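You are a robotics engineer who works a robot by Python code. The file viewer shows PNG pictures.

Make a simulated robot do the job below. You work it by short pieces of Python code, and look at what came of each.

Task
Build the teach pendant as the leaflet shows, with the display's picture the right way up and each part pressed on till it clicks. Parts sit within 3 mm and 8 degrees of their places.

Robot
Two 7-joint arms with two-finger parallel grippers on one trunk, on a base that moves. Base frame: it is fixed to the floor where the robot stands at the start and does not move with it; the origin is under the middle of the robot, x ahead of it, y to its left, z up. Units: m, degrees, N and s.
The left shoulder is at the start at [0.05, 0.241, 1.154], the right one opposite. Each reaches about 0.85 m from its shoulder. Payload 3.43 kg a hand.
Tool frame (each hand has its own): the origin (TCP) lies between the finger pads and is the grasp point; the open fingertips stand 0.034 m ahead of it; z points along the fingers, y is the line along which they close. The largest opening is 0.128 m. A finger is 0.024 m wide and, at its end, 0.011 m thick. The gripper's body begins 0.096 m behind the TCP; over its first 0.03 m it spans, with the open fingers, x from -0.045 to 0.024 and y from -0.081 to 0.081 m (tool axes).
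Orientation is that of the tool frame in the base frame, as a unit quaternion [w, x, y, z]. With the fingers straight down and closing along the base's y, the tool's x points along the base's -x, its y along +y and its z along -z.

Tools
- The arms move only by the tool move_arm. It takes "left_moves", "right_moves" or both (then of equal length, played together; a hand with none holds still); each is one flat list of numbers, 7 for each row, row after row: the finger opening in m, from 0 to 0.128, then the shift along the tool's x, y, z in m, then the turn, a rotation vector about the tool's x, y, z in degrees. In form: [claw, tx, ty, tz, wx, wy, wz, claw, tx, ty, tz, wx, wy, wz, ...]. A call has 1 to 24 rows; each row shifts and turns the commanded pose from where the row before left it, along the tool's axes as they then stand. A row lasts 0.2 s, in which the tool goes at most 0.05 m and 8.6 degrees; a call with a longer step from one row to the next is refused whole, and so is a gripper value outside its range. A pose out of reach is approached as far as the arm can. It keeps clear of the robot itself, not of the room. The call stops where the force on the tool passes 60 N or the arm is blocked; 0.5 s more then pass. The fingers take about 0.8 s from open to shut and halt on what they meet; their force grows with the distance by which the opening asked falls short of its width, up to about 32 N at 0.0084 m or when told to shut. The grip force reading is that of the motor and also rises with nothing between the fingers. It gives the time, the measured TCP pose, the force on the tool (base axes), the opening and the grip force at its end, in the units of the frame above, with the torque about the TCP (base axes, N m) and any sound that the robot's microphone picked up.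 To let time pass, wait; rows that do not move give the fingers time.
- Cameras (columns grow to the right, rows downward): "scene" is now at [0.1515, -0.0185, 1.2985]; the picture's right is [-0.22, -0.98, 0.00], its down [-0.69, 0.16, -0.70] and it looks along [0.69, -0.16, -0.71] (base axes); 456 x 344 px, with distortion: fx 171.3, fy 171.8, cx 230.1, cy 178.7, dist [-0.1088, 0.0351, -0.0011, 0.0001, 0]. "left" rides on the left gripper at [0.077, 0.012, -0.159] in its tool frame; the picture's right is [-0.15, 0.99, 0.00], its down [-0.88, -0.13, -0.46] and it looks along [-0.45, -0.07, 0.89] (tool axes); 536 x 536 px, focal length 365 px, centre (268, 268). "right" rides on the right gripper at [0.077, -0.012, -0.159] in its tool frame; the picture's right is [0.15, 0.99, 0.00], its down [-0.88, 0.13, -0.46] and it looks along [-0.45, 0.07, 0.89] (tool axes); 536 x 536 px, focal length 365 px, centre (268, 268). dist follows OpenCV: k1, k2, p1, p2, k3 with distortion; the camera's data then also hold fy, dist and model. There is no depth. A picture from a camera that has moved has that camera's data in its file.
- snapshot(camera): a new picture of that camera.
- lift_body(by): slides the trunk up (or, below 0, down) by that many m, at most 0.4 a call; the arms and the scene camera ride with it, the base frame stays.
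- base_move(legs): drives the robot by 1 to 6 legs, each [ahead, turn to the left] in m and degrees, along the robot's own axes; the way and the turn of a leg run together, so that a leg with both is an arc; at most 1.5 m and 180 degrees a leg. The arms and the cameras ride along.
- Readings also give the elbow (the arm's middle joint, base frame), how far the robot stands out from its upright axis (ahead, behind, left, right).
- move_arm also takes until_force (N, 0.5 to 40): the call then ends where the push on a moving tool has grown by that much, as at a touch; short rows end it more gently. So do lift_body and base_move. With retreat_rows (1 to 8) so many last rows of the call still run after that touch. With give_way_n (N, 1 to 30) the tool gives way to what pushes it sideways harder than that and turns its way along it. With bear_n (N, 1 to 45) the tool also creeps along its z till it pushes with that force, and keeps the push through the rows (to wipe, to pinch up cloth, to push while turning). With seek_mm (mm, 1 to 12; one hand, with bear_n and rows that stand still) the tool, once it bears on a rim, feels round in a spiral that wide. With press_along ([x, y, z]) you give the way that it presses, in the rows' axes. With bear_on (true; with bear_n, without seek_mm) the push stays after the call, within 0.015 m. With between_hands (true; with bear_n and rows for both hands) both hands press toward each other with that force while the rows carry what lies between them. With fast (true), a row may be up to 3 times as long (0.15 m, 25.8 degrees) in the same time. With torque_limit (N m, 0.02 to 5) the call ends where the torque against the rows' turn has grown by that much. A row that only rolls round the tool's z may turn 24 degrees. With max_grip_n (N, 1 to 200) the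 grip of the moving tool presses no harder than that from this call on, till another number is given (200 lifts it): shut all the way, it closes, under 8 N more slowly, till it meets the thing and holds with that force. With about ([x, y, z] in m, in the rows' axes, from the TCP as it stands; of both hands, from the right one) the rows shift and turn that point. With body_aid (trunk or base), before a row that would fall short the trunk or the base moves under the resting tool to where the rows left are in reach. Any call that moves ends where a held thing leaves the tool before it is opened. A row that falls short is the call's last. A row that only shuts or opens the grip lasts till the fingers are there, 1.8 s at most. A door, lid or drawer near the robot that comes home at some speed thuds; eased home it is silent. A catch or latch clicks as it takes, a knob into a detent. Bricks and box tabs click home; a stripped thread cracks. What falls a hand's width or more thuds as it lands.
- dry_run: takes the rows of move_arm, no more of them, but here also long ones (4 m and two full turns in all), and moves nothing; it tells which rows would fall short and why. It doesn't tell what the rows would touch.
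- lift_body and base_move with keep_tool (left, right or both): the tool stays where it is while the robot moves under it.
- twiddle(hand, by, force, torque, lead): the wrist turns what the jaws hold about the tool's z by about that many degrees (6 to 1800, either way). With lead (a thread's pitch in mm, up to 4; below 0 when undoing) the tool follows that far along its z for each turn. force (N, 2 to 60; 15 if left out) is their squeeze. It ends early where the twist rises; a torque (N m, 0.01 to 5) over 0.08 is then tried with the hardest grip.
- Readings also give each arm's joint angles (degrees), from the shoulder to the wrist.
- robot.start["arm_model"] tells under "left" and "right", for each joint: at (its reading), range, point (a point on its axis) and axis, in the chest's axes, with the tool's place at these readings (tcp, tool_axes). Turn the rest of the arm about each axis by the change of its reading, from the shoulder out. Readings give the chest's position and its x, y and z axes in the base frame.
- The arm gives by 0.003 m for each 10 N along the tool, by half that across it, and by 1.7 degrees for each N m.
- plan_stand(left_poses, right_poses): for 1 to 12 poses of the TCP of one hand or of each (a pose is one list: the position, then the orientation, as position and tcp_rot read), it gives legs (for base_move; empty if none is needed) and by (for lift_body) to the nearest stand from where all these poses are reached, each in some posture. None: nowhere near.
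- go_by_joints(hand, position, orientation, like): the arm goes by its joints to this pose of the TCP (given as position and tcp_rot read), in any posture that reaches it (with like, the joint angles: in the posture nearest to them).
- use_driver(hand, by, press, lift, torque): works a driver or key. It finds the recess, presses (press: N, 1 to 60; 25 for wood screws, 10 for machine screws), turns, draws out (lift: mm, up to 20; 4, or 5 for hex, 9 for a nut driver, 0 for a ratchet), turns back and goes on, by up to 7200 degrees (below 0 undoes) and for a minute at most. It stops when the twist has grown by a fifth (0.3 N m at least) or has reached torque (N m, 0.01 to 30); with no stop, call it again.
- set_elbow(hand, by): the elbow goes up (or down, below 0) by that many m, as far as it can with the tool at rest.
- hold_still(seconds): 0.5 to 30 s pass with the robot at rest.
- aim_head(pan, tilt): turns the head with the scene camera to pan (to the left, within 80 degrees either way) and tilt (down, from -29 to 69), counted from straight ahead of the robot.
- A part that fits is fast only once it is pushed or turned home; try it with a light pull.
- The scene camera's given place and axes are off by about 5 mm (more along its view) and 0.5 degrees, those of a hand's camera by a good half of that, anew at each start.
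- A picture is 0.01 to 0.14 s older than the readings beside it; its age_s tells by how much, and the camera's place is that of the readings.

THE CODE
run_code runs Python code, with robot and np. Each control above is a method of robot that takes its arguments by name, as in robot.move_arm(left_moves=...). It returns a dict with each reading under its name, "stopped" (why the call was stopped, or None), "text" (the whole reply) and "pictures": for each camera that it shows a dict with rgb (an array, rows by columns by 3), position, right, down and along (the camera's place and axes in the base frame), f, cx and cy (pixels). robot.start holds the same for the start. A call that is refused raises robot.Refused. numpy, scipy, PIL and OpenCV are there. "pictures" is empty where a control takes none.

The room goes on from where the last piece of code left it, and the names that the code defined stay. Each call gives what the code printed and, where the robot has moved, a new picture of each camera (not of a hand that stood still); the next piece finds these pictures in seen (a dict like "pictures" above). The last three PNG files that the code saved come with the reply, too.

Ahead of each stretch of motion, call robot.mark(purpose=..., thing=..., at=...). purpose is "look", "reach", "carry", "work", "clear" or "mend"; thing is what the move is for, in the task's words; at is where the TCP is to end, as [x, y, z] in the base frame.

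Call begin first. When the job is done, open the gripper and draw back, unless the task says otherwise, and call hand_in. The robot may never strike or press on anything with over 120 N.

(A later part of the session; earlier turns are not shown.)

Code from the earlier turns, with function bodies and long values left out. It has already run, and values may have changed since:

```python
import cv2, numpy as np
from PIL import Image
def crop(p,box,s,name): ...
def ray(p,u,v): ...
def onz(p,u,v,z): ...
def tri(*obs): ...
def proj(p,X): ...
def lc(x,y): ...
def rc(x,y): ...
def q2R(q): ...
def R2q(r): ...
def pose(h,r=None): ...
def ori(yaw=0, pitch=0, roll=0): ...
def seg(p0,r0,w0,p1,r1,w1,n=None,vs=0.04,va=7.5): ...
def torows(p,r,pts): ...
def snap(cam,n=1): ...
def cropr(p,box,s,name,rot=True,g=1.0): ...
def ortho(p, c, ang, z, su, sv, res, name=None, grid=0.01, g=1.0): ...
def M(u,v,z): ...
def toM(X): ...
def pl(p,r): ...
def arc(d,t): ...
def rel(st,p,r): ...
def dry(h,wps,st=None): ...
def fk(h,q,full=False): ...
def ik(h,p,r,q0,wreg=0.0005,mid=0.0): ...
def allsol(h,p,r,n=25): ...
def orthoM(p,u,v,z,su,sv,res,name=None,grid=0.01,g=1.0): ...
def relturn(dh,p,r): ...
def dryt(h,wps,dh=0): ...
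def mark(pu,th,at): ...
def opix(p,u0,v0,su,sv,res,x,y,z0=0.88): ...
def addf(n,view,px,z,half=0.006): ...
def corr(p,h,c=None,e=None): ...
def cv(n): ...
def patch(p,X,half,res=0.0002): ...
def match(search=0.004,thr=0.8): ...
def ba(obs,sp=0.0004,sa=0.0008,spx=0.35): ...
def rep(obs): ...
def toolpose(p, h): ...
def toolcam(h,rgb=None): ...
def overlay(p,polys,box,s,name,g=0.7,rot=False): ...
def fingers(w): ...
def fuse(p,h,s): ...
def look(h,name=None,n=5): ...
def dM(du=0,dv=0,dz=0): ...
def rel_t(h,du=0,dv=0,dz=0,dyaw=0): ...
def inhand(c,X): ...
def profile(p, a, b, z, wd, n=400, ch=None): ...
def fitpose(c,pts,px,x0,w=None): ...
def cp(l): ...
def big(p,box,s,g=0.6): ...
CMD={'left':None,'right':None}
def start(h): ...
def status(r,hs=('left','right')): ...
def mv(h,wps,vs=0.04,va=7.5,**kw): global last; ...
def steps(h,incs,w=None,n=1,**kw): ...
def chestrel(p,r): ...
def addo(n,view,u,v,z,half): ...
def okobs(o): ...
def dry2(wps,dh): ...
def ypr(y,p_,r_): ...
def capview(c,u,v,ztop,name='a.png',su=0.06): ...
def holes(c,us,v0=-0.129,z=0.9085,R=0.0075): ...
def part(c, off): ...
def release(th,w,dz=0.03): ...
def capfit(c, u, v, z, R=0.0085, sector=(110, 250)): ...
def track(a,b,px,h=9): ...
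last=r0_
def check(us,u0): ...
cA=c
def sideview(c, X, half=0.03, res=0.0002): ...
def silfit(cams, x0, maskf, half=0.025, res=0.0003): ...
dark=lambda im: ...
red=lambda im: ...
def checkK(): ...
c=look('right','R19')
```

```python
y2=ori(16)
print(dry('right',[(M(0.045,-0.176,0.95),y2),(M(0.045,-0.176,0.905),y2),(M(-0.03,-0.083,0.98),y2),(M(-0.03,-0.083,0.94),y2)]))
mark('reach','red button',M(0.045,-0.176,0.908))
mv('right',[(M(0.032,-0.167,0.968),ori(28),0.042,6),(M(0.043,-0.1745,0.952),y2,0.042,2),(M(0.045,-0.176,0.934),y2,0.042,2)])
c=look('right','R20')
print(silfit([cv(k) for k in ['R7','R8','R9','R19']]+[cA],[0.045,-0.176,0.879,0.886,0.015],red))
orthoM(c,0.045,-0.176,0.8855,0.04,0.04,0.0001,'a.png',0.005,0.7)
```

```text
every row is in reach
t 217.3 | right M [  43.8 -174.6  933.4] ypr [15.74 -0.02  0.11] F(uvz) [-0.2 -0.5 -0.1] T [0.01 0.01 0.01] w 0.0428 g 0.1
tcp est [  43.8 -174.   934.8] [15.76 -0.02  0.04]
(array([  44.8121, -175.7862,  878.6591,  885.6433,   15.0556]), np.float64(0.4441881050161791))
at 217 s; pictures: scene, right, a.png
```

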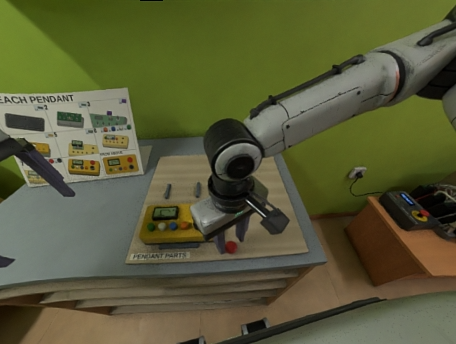

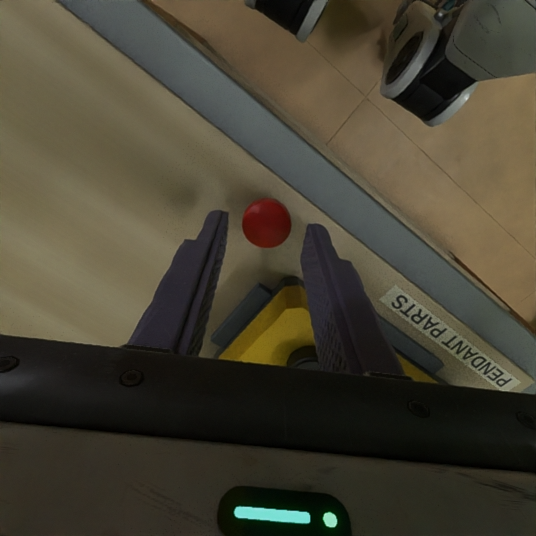

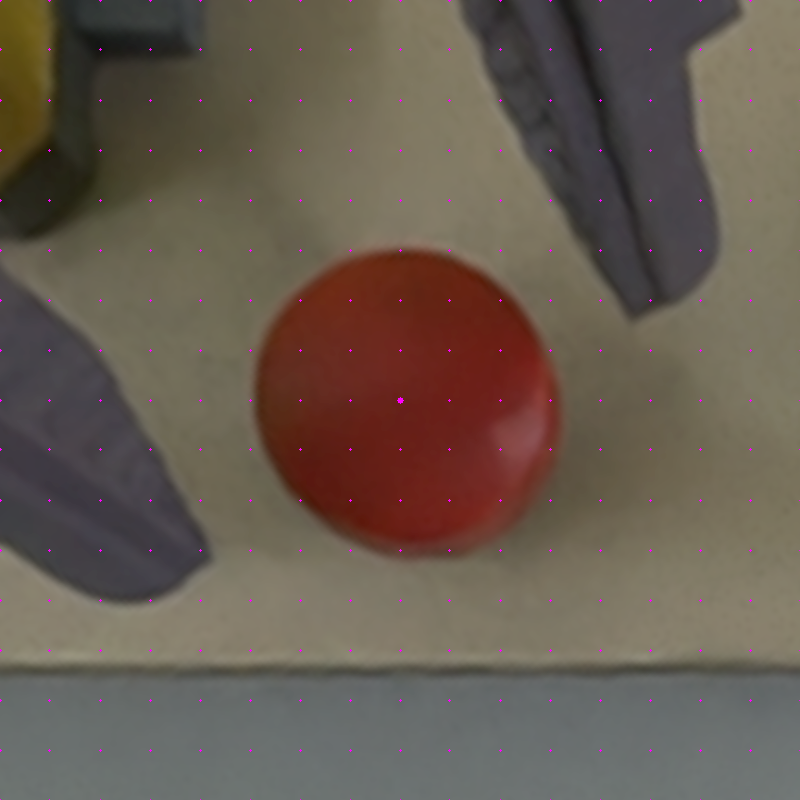

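```python
steps('right',[(0.6,-1.6,-15,1),(0,0,-11.5,2)],until_force=4)
if last['stopped'] is None:
    mv('right',[(None,None,0.018,1)])
c=look('right','R21');tR=toM(c['tcp'])
cen,rms=capfit(c,0.045,-0.1757,0.8856,0.015,(70,170));print(cen*1000,rms,(cen-tR[:2])*1000);dR=tR[2]-0.8856;offR=cen-tR[:2]
orthoM(c,0.045,-0.176,0.8856,0.04,0.04,0.0001,'a.png',0.005,0.7)
```

```text
t 218.7 | right M [  44.1 -176.9  907.2] ypr [15.74  0.    0.  ] F(uvz) [-0.2  0.1 -0.1] T [-0.01 -0.02  0.  ] w 0.0428 g 0.0
t 219.5 | right M [  44.1 -176.9  907.2] ypr [15.74  0.    0.  ] F(uvz) [0.9 0.6 0.3] T [-0.03  0.    0.01] w 0.0282 g 31.9
tcp est [  45.1 -176.6  908. ] [15.76  0.02 -0.04]
[  45.7725 -176.1738] 0.11582788247451378 [0.6722 0.4214]
at 220 s; pictures: scene, right, a.png
```

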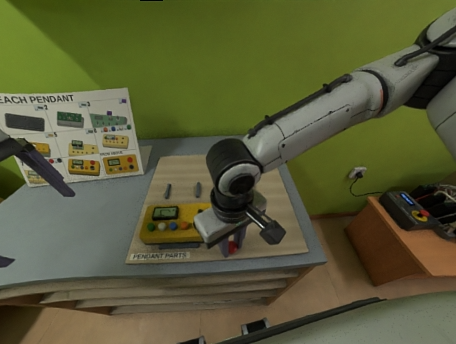

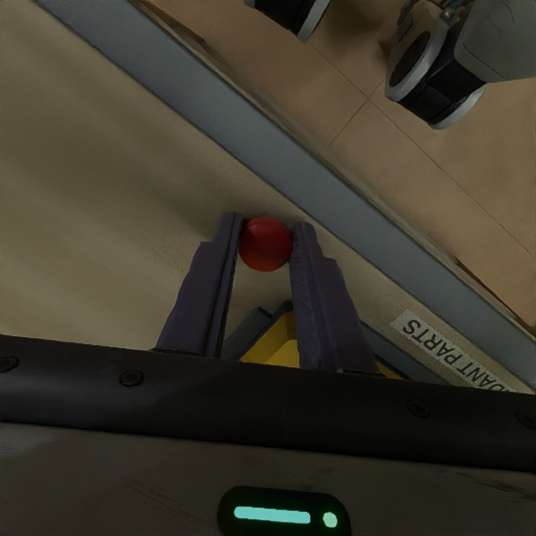

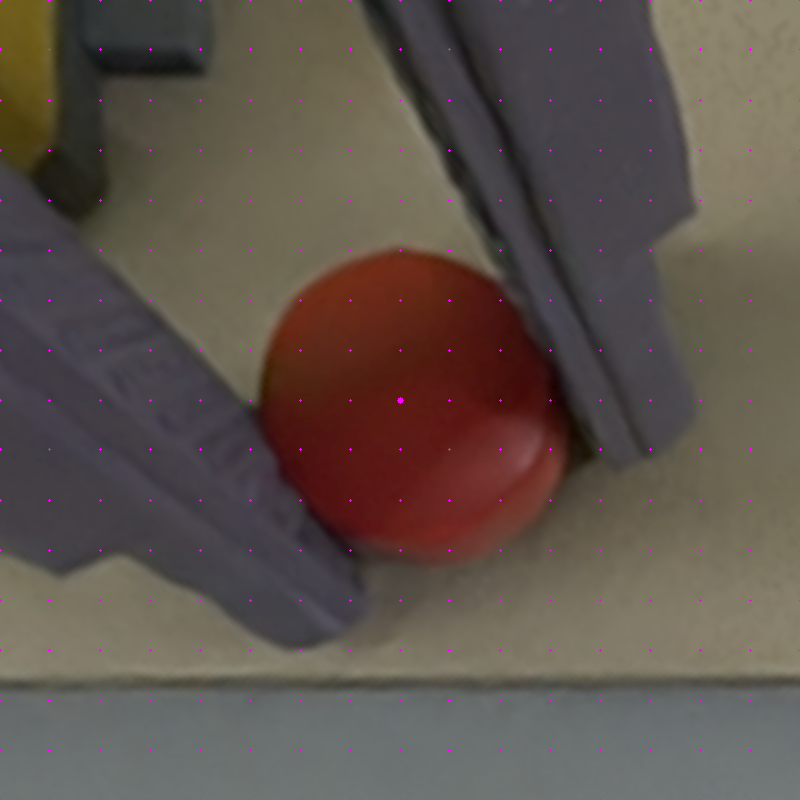

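```python
mark('carry','red button',M(-0.0312,-0.0836,0.947))
p,r=pose('right')
mv('right',[(p+dM(0,0,0.035),y2,None,1),(M(0.036,-0.165,0.968),y2,None,1),(M(0.018,-0.142,0.977),y2,None,1),(M(-0.018,-0.098,0.977),y2,None,2),(M(-0.029,-0.086,0.971),y2,None,1),(M(-0.031,-0.0838,0.959),y2,None,2)])
def checkR():
    c=look('right');t=toM(c['tcp'])
    cen,rms=capfit(c,t[0]+offR[0],t[1]+offR[1],t[2]-dR,0.015,(70,170));print('red',cen*1000,rms,(cen-t[:2])*1000)
    k,rms=capfit(c,-0.0305,-0.125,0.9207,0.0146,(-30,210));print('knob',k*1000,rms)
    Image.fromarray(np.hstack([orthoM(c,-0.030,-0.105,t[2]-dR,0.035,0.05,0.0001,None,0.005,0.7),orthoM(c,-0.030,-0.105,0.9207,0.05,0.05,0.0001,None,0.005,0.7)])).save('a.png')
    return c
c=checkR()
```

```text
t 221.5 | right M [-30.2 -82.3 956.9] ypr [15.74  0.    0.  ] F(uvz) [-0.6  0.6 -0.3] T [-0.    0.01 -0.01] w 0.0282 g 32.0
tcp est [-29.8 -82.1 957.2] [15.75  0.04 -0.09]
red [-28.9478 -81.5569] 0.1199214290240825 [0.809  0.5173]
knob [ -29.1538 -124.7422] 0.32146388500276707
at 222 s; pictures: scene, right, a.png
```

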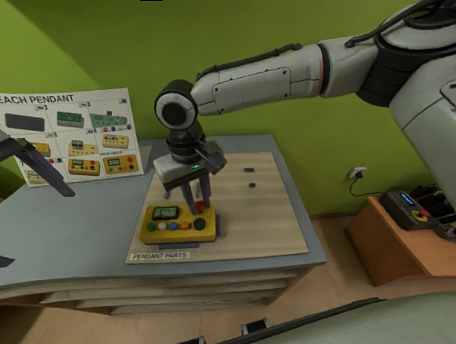

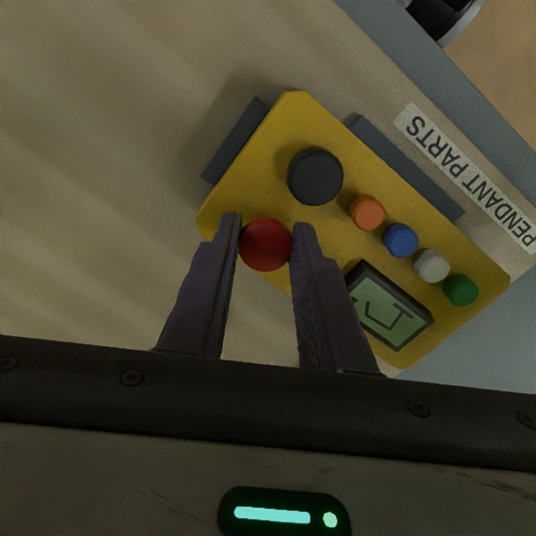

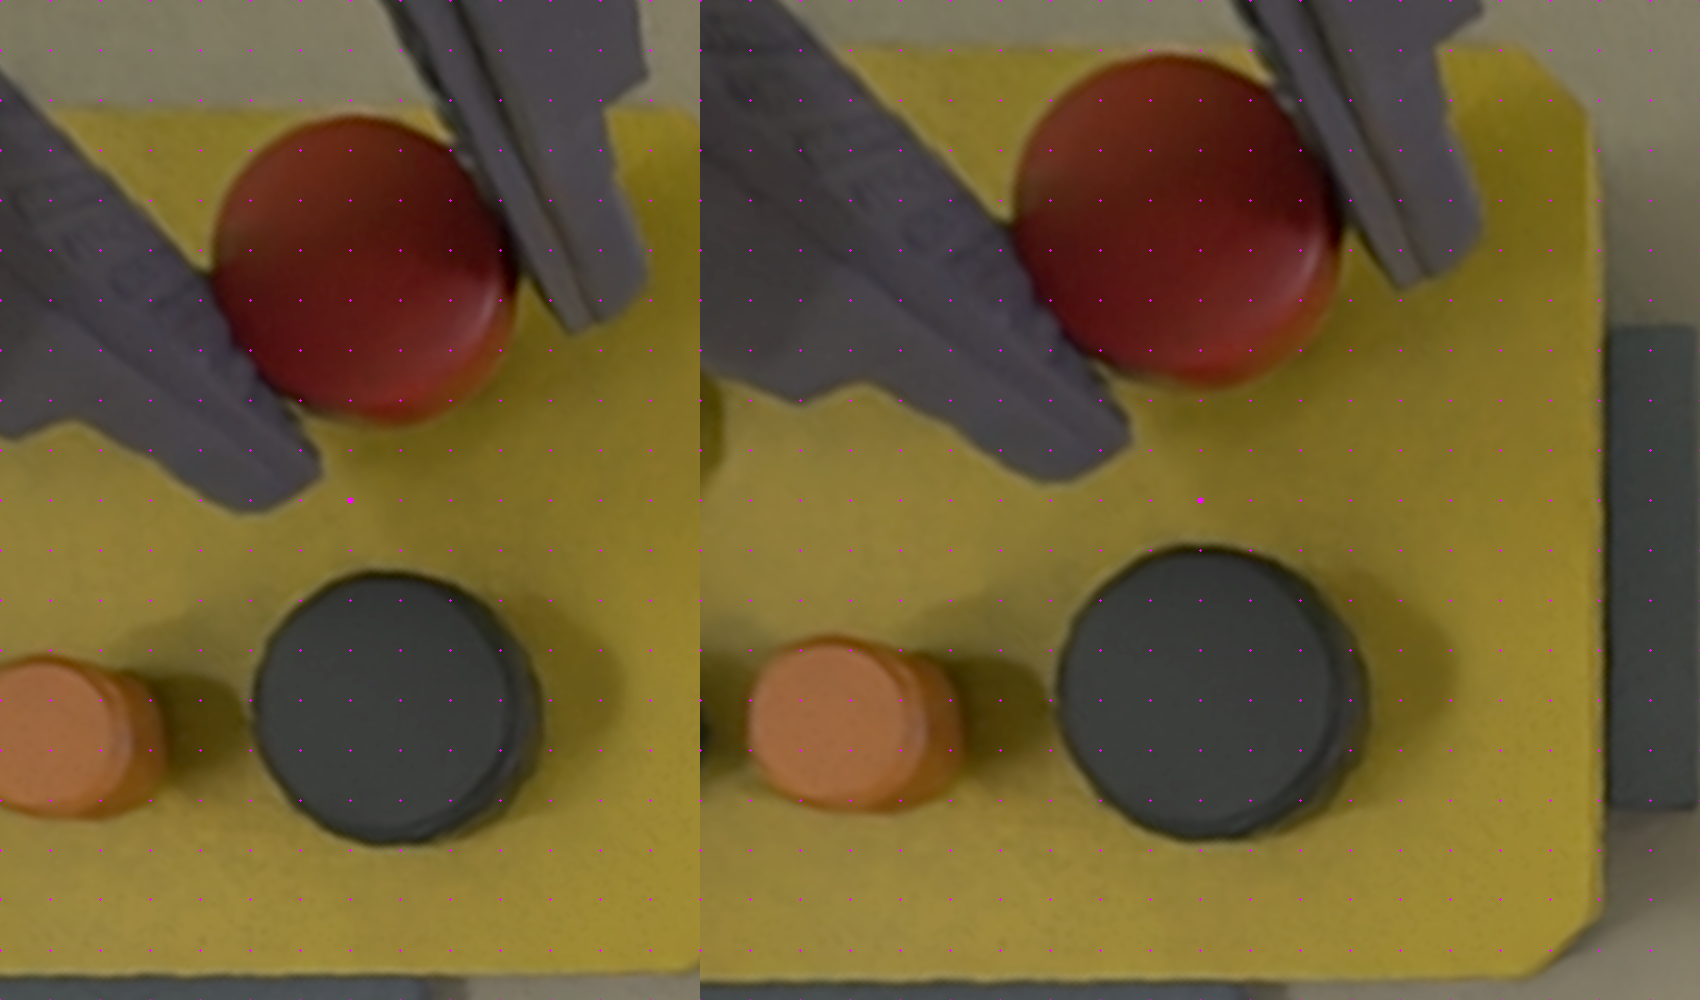

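```python
mark('work','red button',M(-0.0307,-0.083,0.947))
steps('right',[(-0.45,-0.65,-1.5,1),(0,0,-14,7)],until_force=18)
c=checkR();print(CMD['right'] and toM(CMD['right'][0])*1000)
```

```text
t 223.5 | right M [-30.8 -84.8 948. ] ypr [15.74 -0.14  0.21] F(uvz) [ 2.5 -0.3  9.2] T [-0.05  0.02  0.  ] w 0.0282 g 31.7
   >> heard: snap
tcp est [-30.9 -83.8 948.1] [15.77 -0.13  0.14]
red [-30.2601 -83.3553] 0.09472716129332738 [0.622  0.4254]
knob [ -29.7317 -125.5833] 0.3020271390654118
[-30.625 -82.996 941.4  ]
at 224 s; pictures: scene, right, a.png
```

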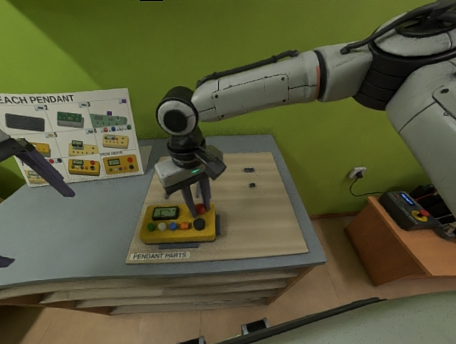

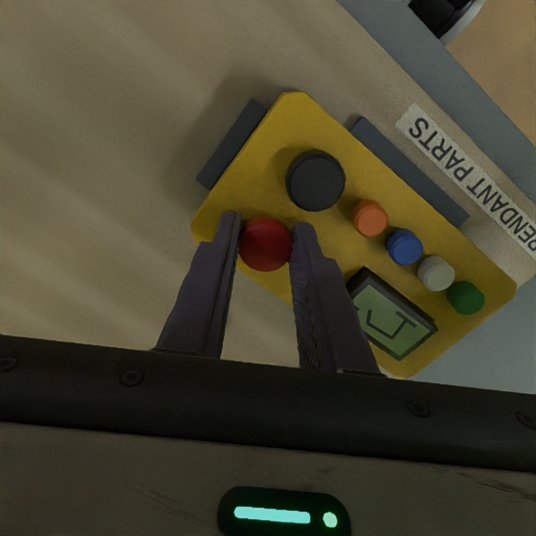

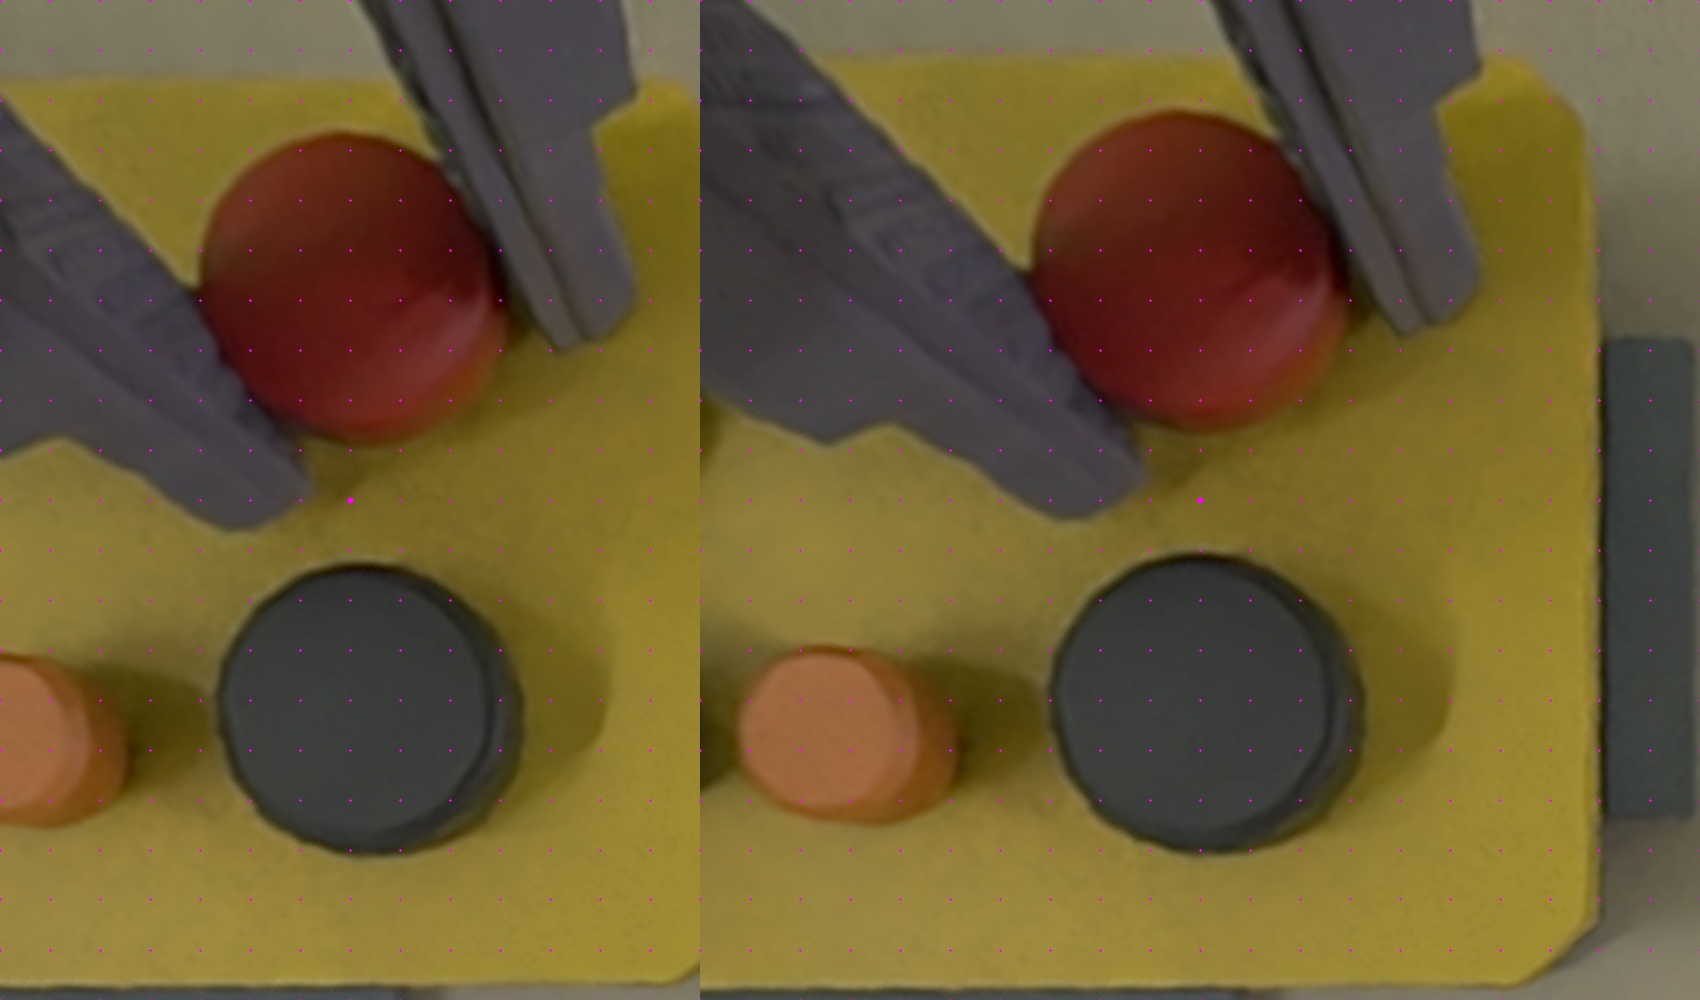

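```python
mark('clear','red button',M(0.02,-0.11,1.04))
steps('right',[(0.4,0,3.5,2)])
assert np.linalg.norm(last['right_ft_force'])<6
mv('right',[(None,None,0.04,1)]);CMD['right']=None
assert last['right_width']>0.038 and np.linalg.norm(last['right_ft_force'])<4
p,r=pose('right')
mv('right',[(p+dM(0,0,0.008),None,0.04,1),(p+dM(0,0,0.035),None,0.04,1),(M(0.0,-0.10,1.02),None,0.07,2),(M(0.02,-0.11,1.04),None,0.09,2)])
c=look('right','R22')
orthoM(c,-0.08,-0.105,0.9205,0.11,0.06,0.00015,'a.png',0.01,0.7)
```

```text
t 224.2 | right M [-30.6 -85.1 948. ] ypr [15.74 -0.18  0.44] F(uvz) [-0.5  1.2  2.2] T [-0.08  0.14 -0.03] w 0.0282 g 31.3
t 225.0 | right M [-30.1 -84.  946. ] ypr [16.21  0.24 -0.08] F(uvz) [-0.2  0.6 -0.7] T [0.01 0.02 0.01] w 0.0402 g 0.2
t 226.7 | right M [  20.3 -109.5 1042.2] ypr [16.21  0.06  0.36] F(uvz) [-0.2 -1.1 -0.2] T [0.02 0.03 0.01] w 0.0898 g 0.0
tcp est [  20.7 -108.9 1042.3] [16.2   0.04  0.27]
at 227 s; pictures: scene, right, a.png
```

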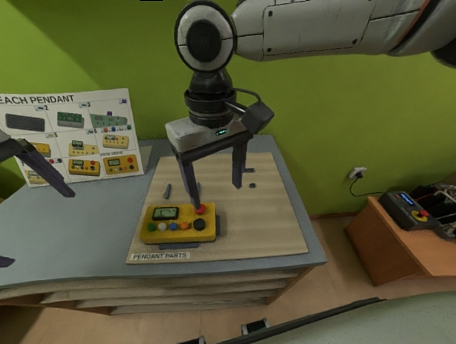

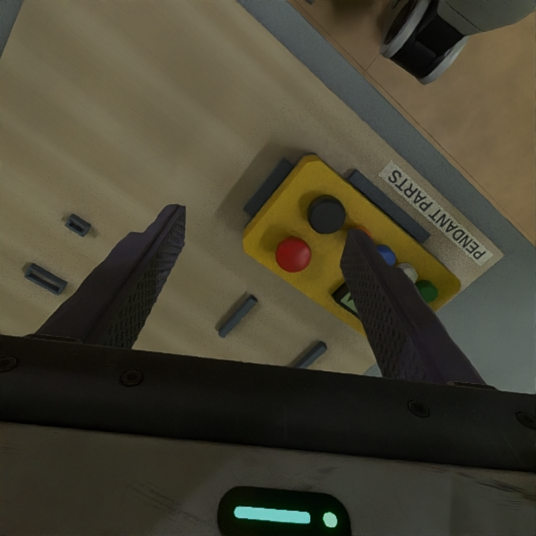

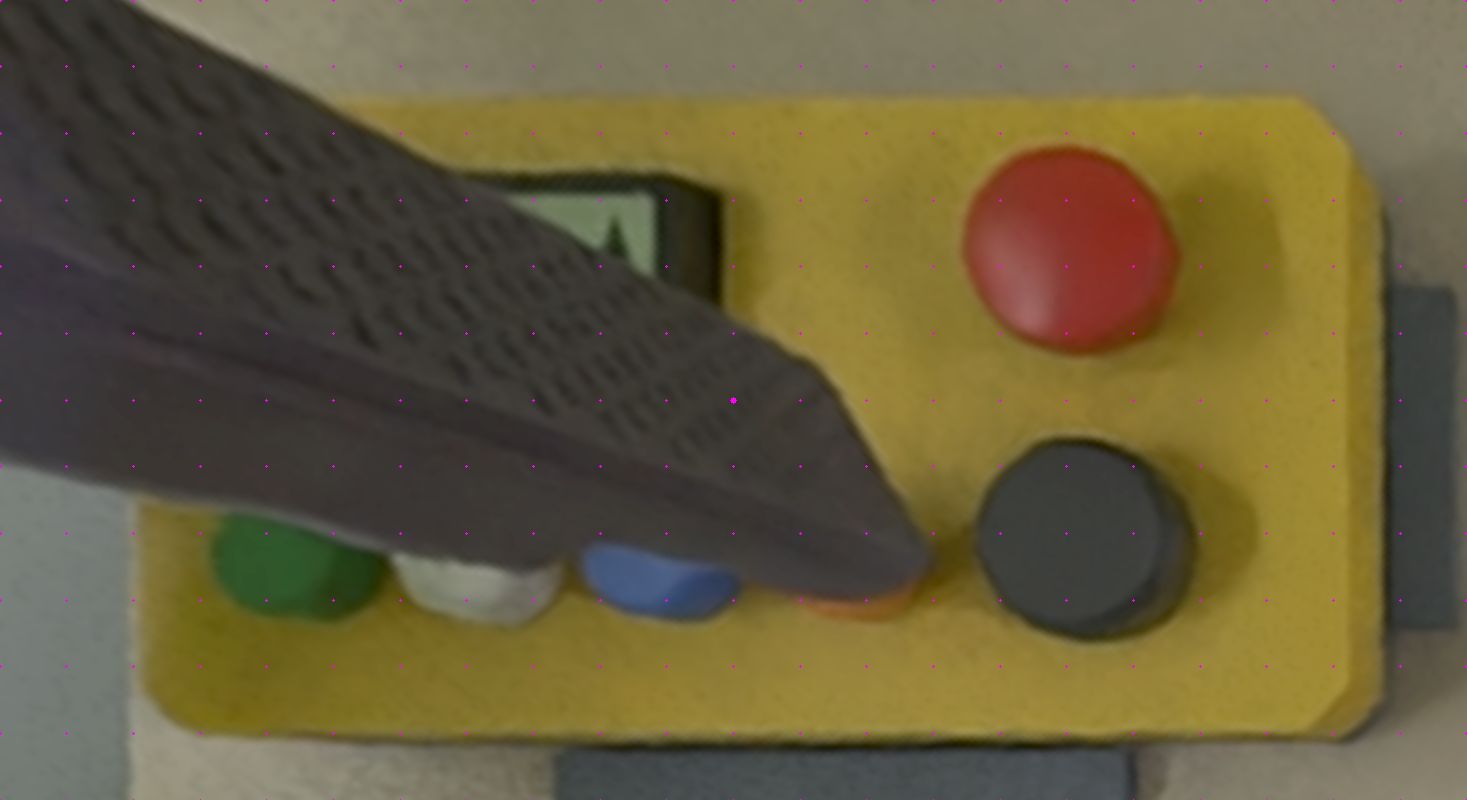

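```python
cl=look('left','L17')
Image.fromarray(cl['rgb'].astype(np.uint8)).resize((1072,1072),Image.LANCZOS).save('a.png')
s=[robot.snapshot(camera='scene')['pictures']['scene'] for i in range(8)];p=dict(s[0]);p['rgb']=np.mean([q['rgb'] for q in s],0)
Image.fromarray(p['rgb'].astype(np.uint8)).crop((40,130,250,270)).resize((1470,980),Image.LANCZOS).save('b.png')
for nm,c in [('cA',cA),('R19',cv('R19')),('L17',cl)]:
    P=toM(np.array(c['position']));o=[]
    for u in (-0.1512,-0.1234,-0.0956,-0.0678):
        a=np.degrees(np.arctan2(-0.128-P[1],u-P[0]))
        try:
            cen,rms=capfit(c,u,-0.128,0.9205,0.0084,(a-55,a+55));o.append((*(cen*1000).round(1),round(rms,2)))
        except Exception as e: o.append(None)
    print(nm,(P*1000).round(0),np.array(o))
```

```text
tcp est [-319.9 -169.  1049.3] [69.75  0.02 -0.1 ]
cA [  12. -117. 1131.] [[-151.4  -128.2     0.22]
 [-124.5  -127.9     0.11]
 [ -96.   -127.9     0.12]
 [ -67.6  -128.1     0.19]]
R19 [  48. -115. 1131.] [[-145.8  -124.6     1.9 ]
 [-125.4  -128.6     0.23]
 [ -96.8  -128.4     0.21]
 [ -68.6  -128.5     0.1 ]]
code79:15: RuntimeWarning: invalid value encountered in divide
  dd=f[-8:].mean(0)-f[:8].mean(0);t=(f-f[:8].mean(0))@dd/(dd@dd);k=np.argmax(t>0.5);pts.append(uv[k])
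L17 [-244. -190. 1208.] [[-160.6  -134.3     0.32]
 [-133.5  -133.2     0.32]
 [-106.1  -132.4     0.32]
 [ -78.5  -131.8     0.32]]
at 227 s; pictures: a.png, b.png
```

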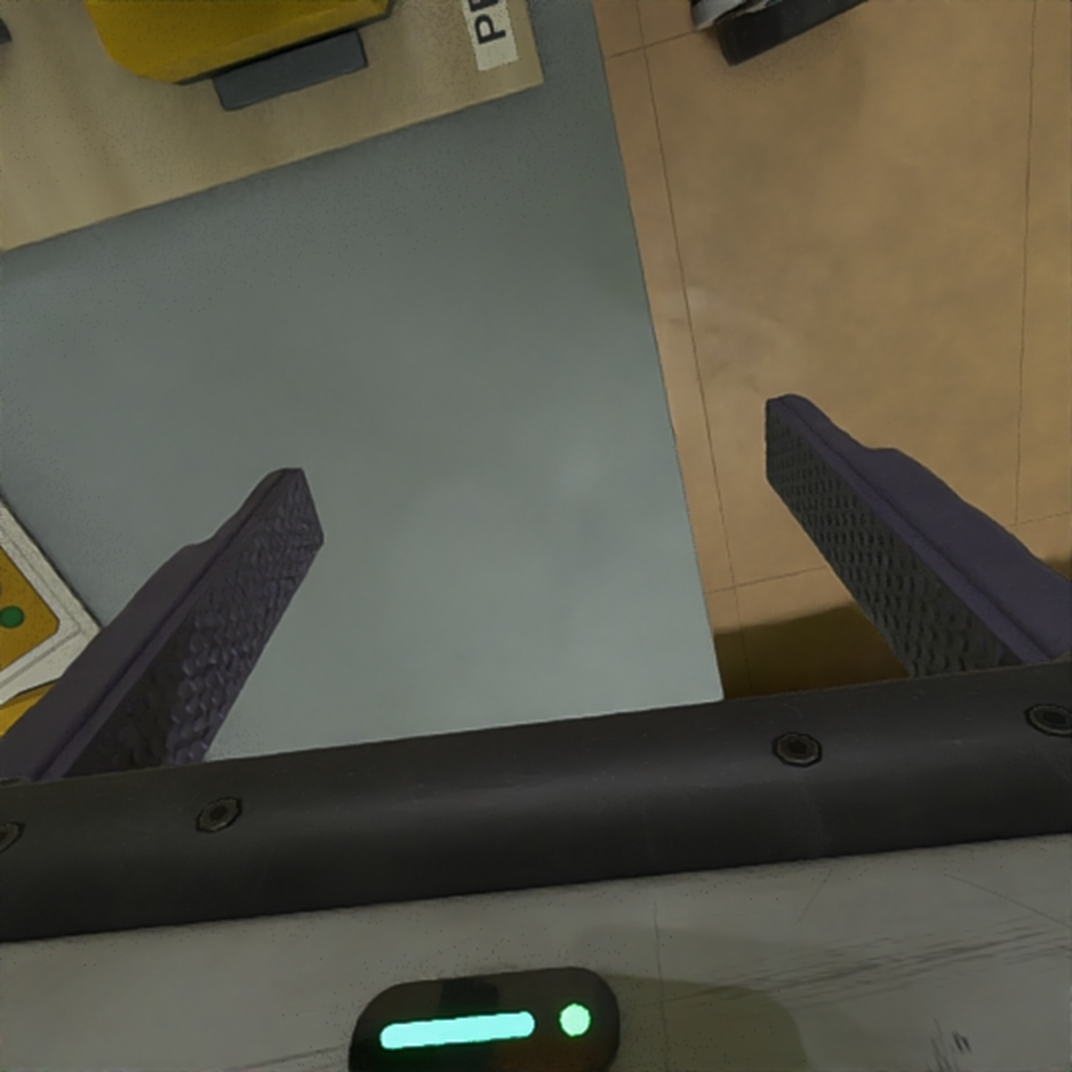

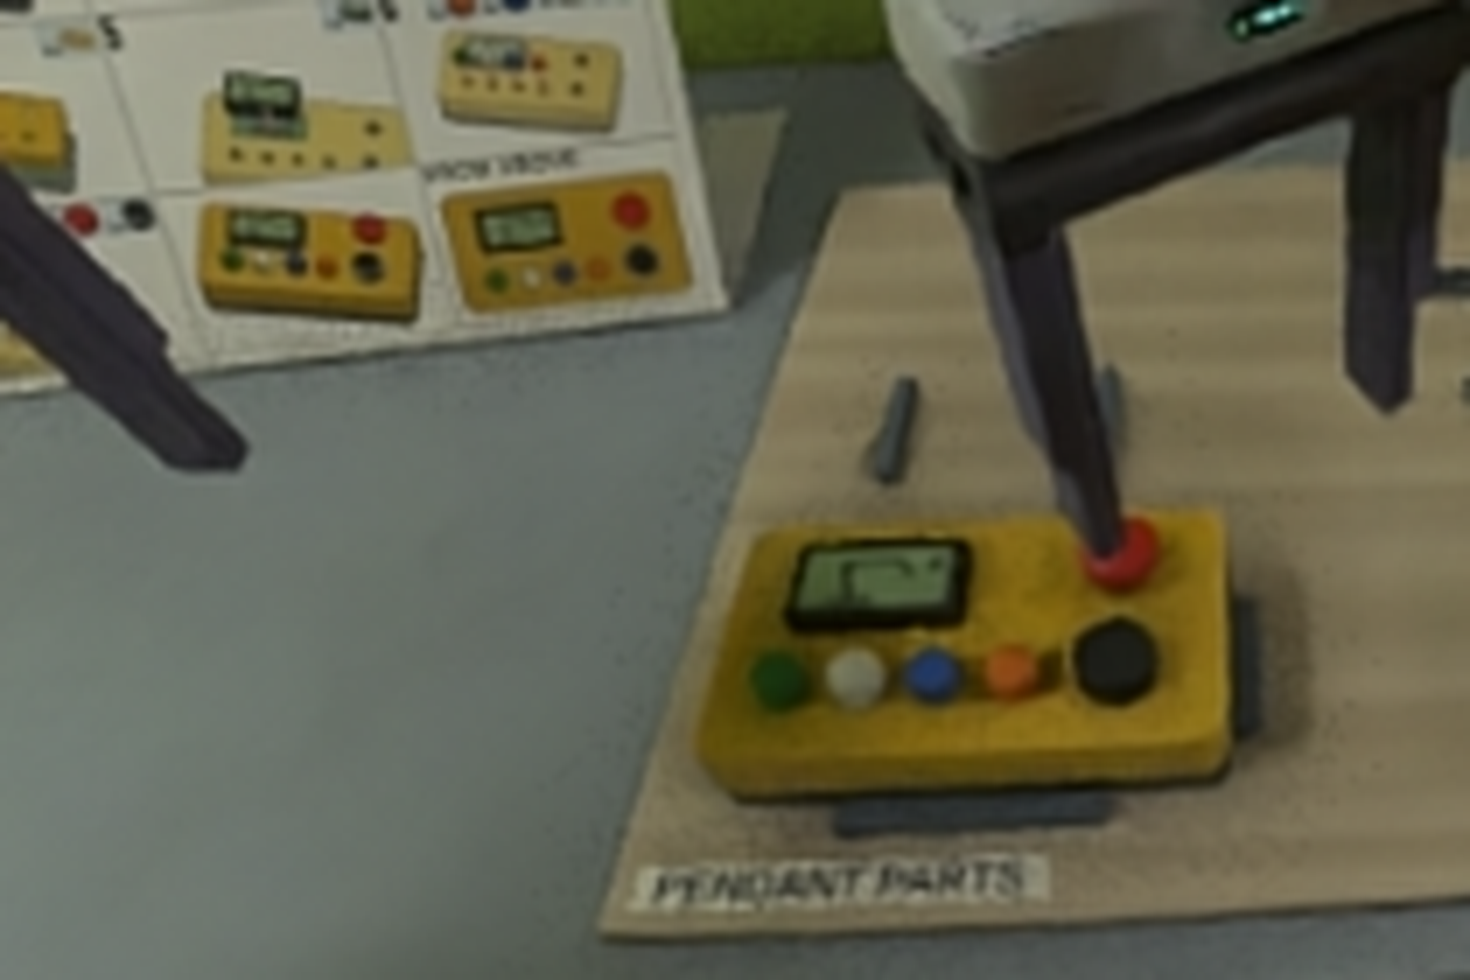

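Request:
hand_in()

```text
Handed in.
```

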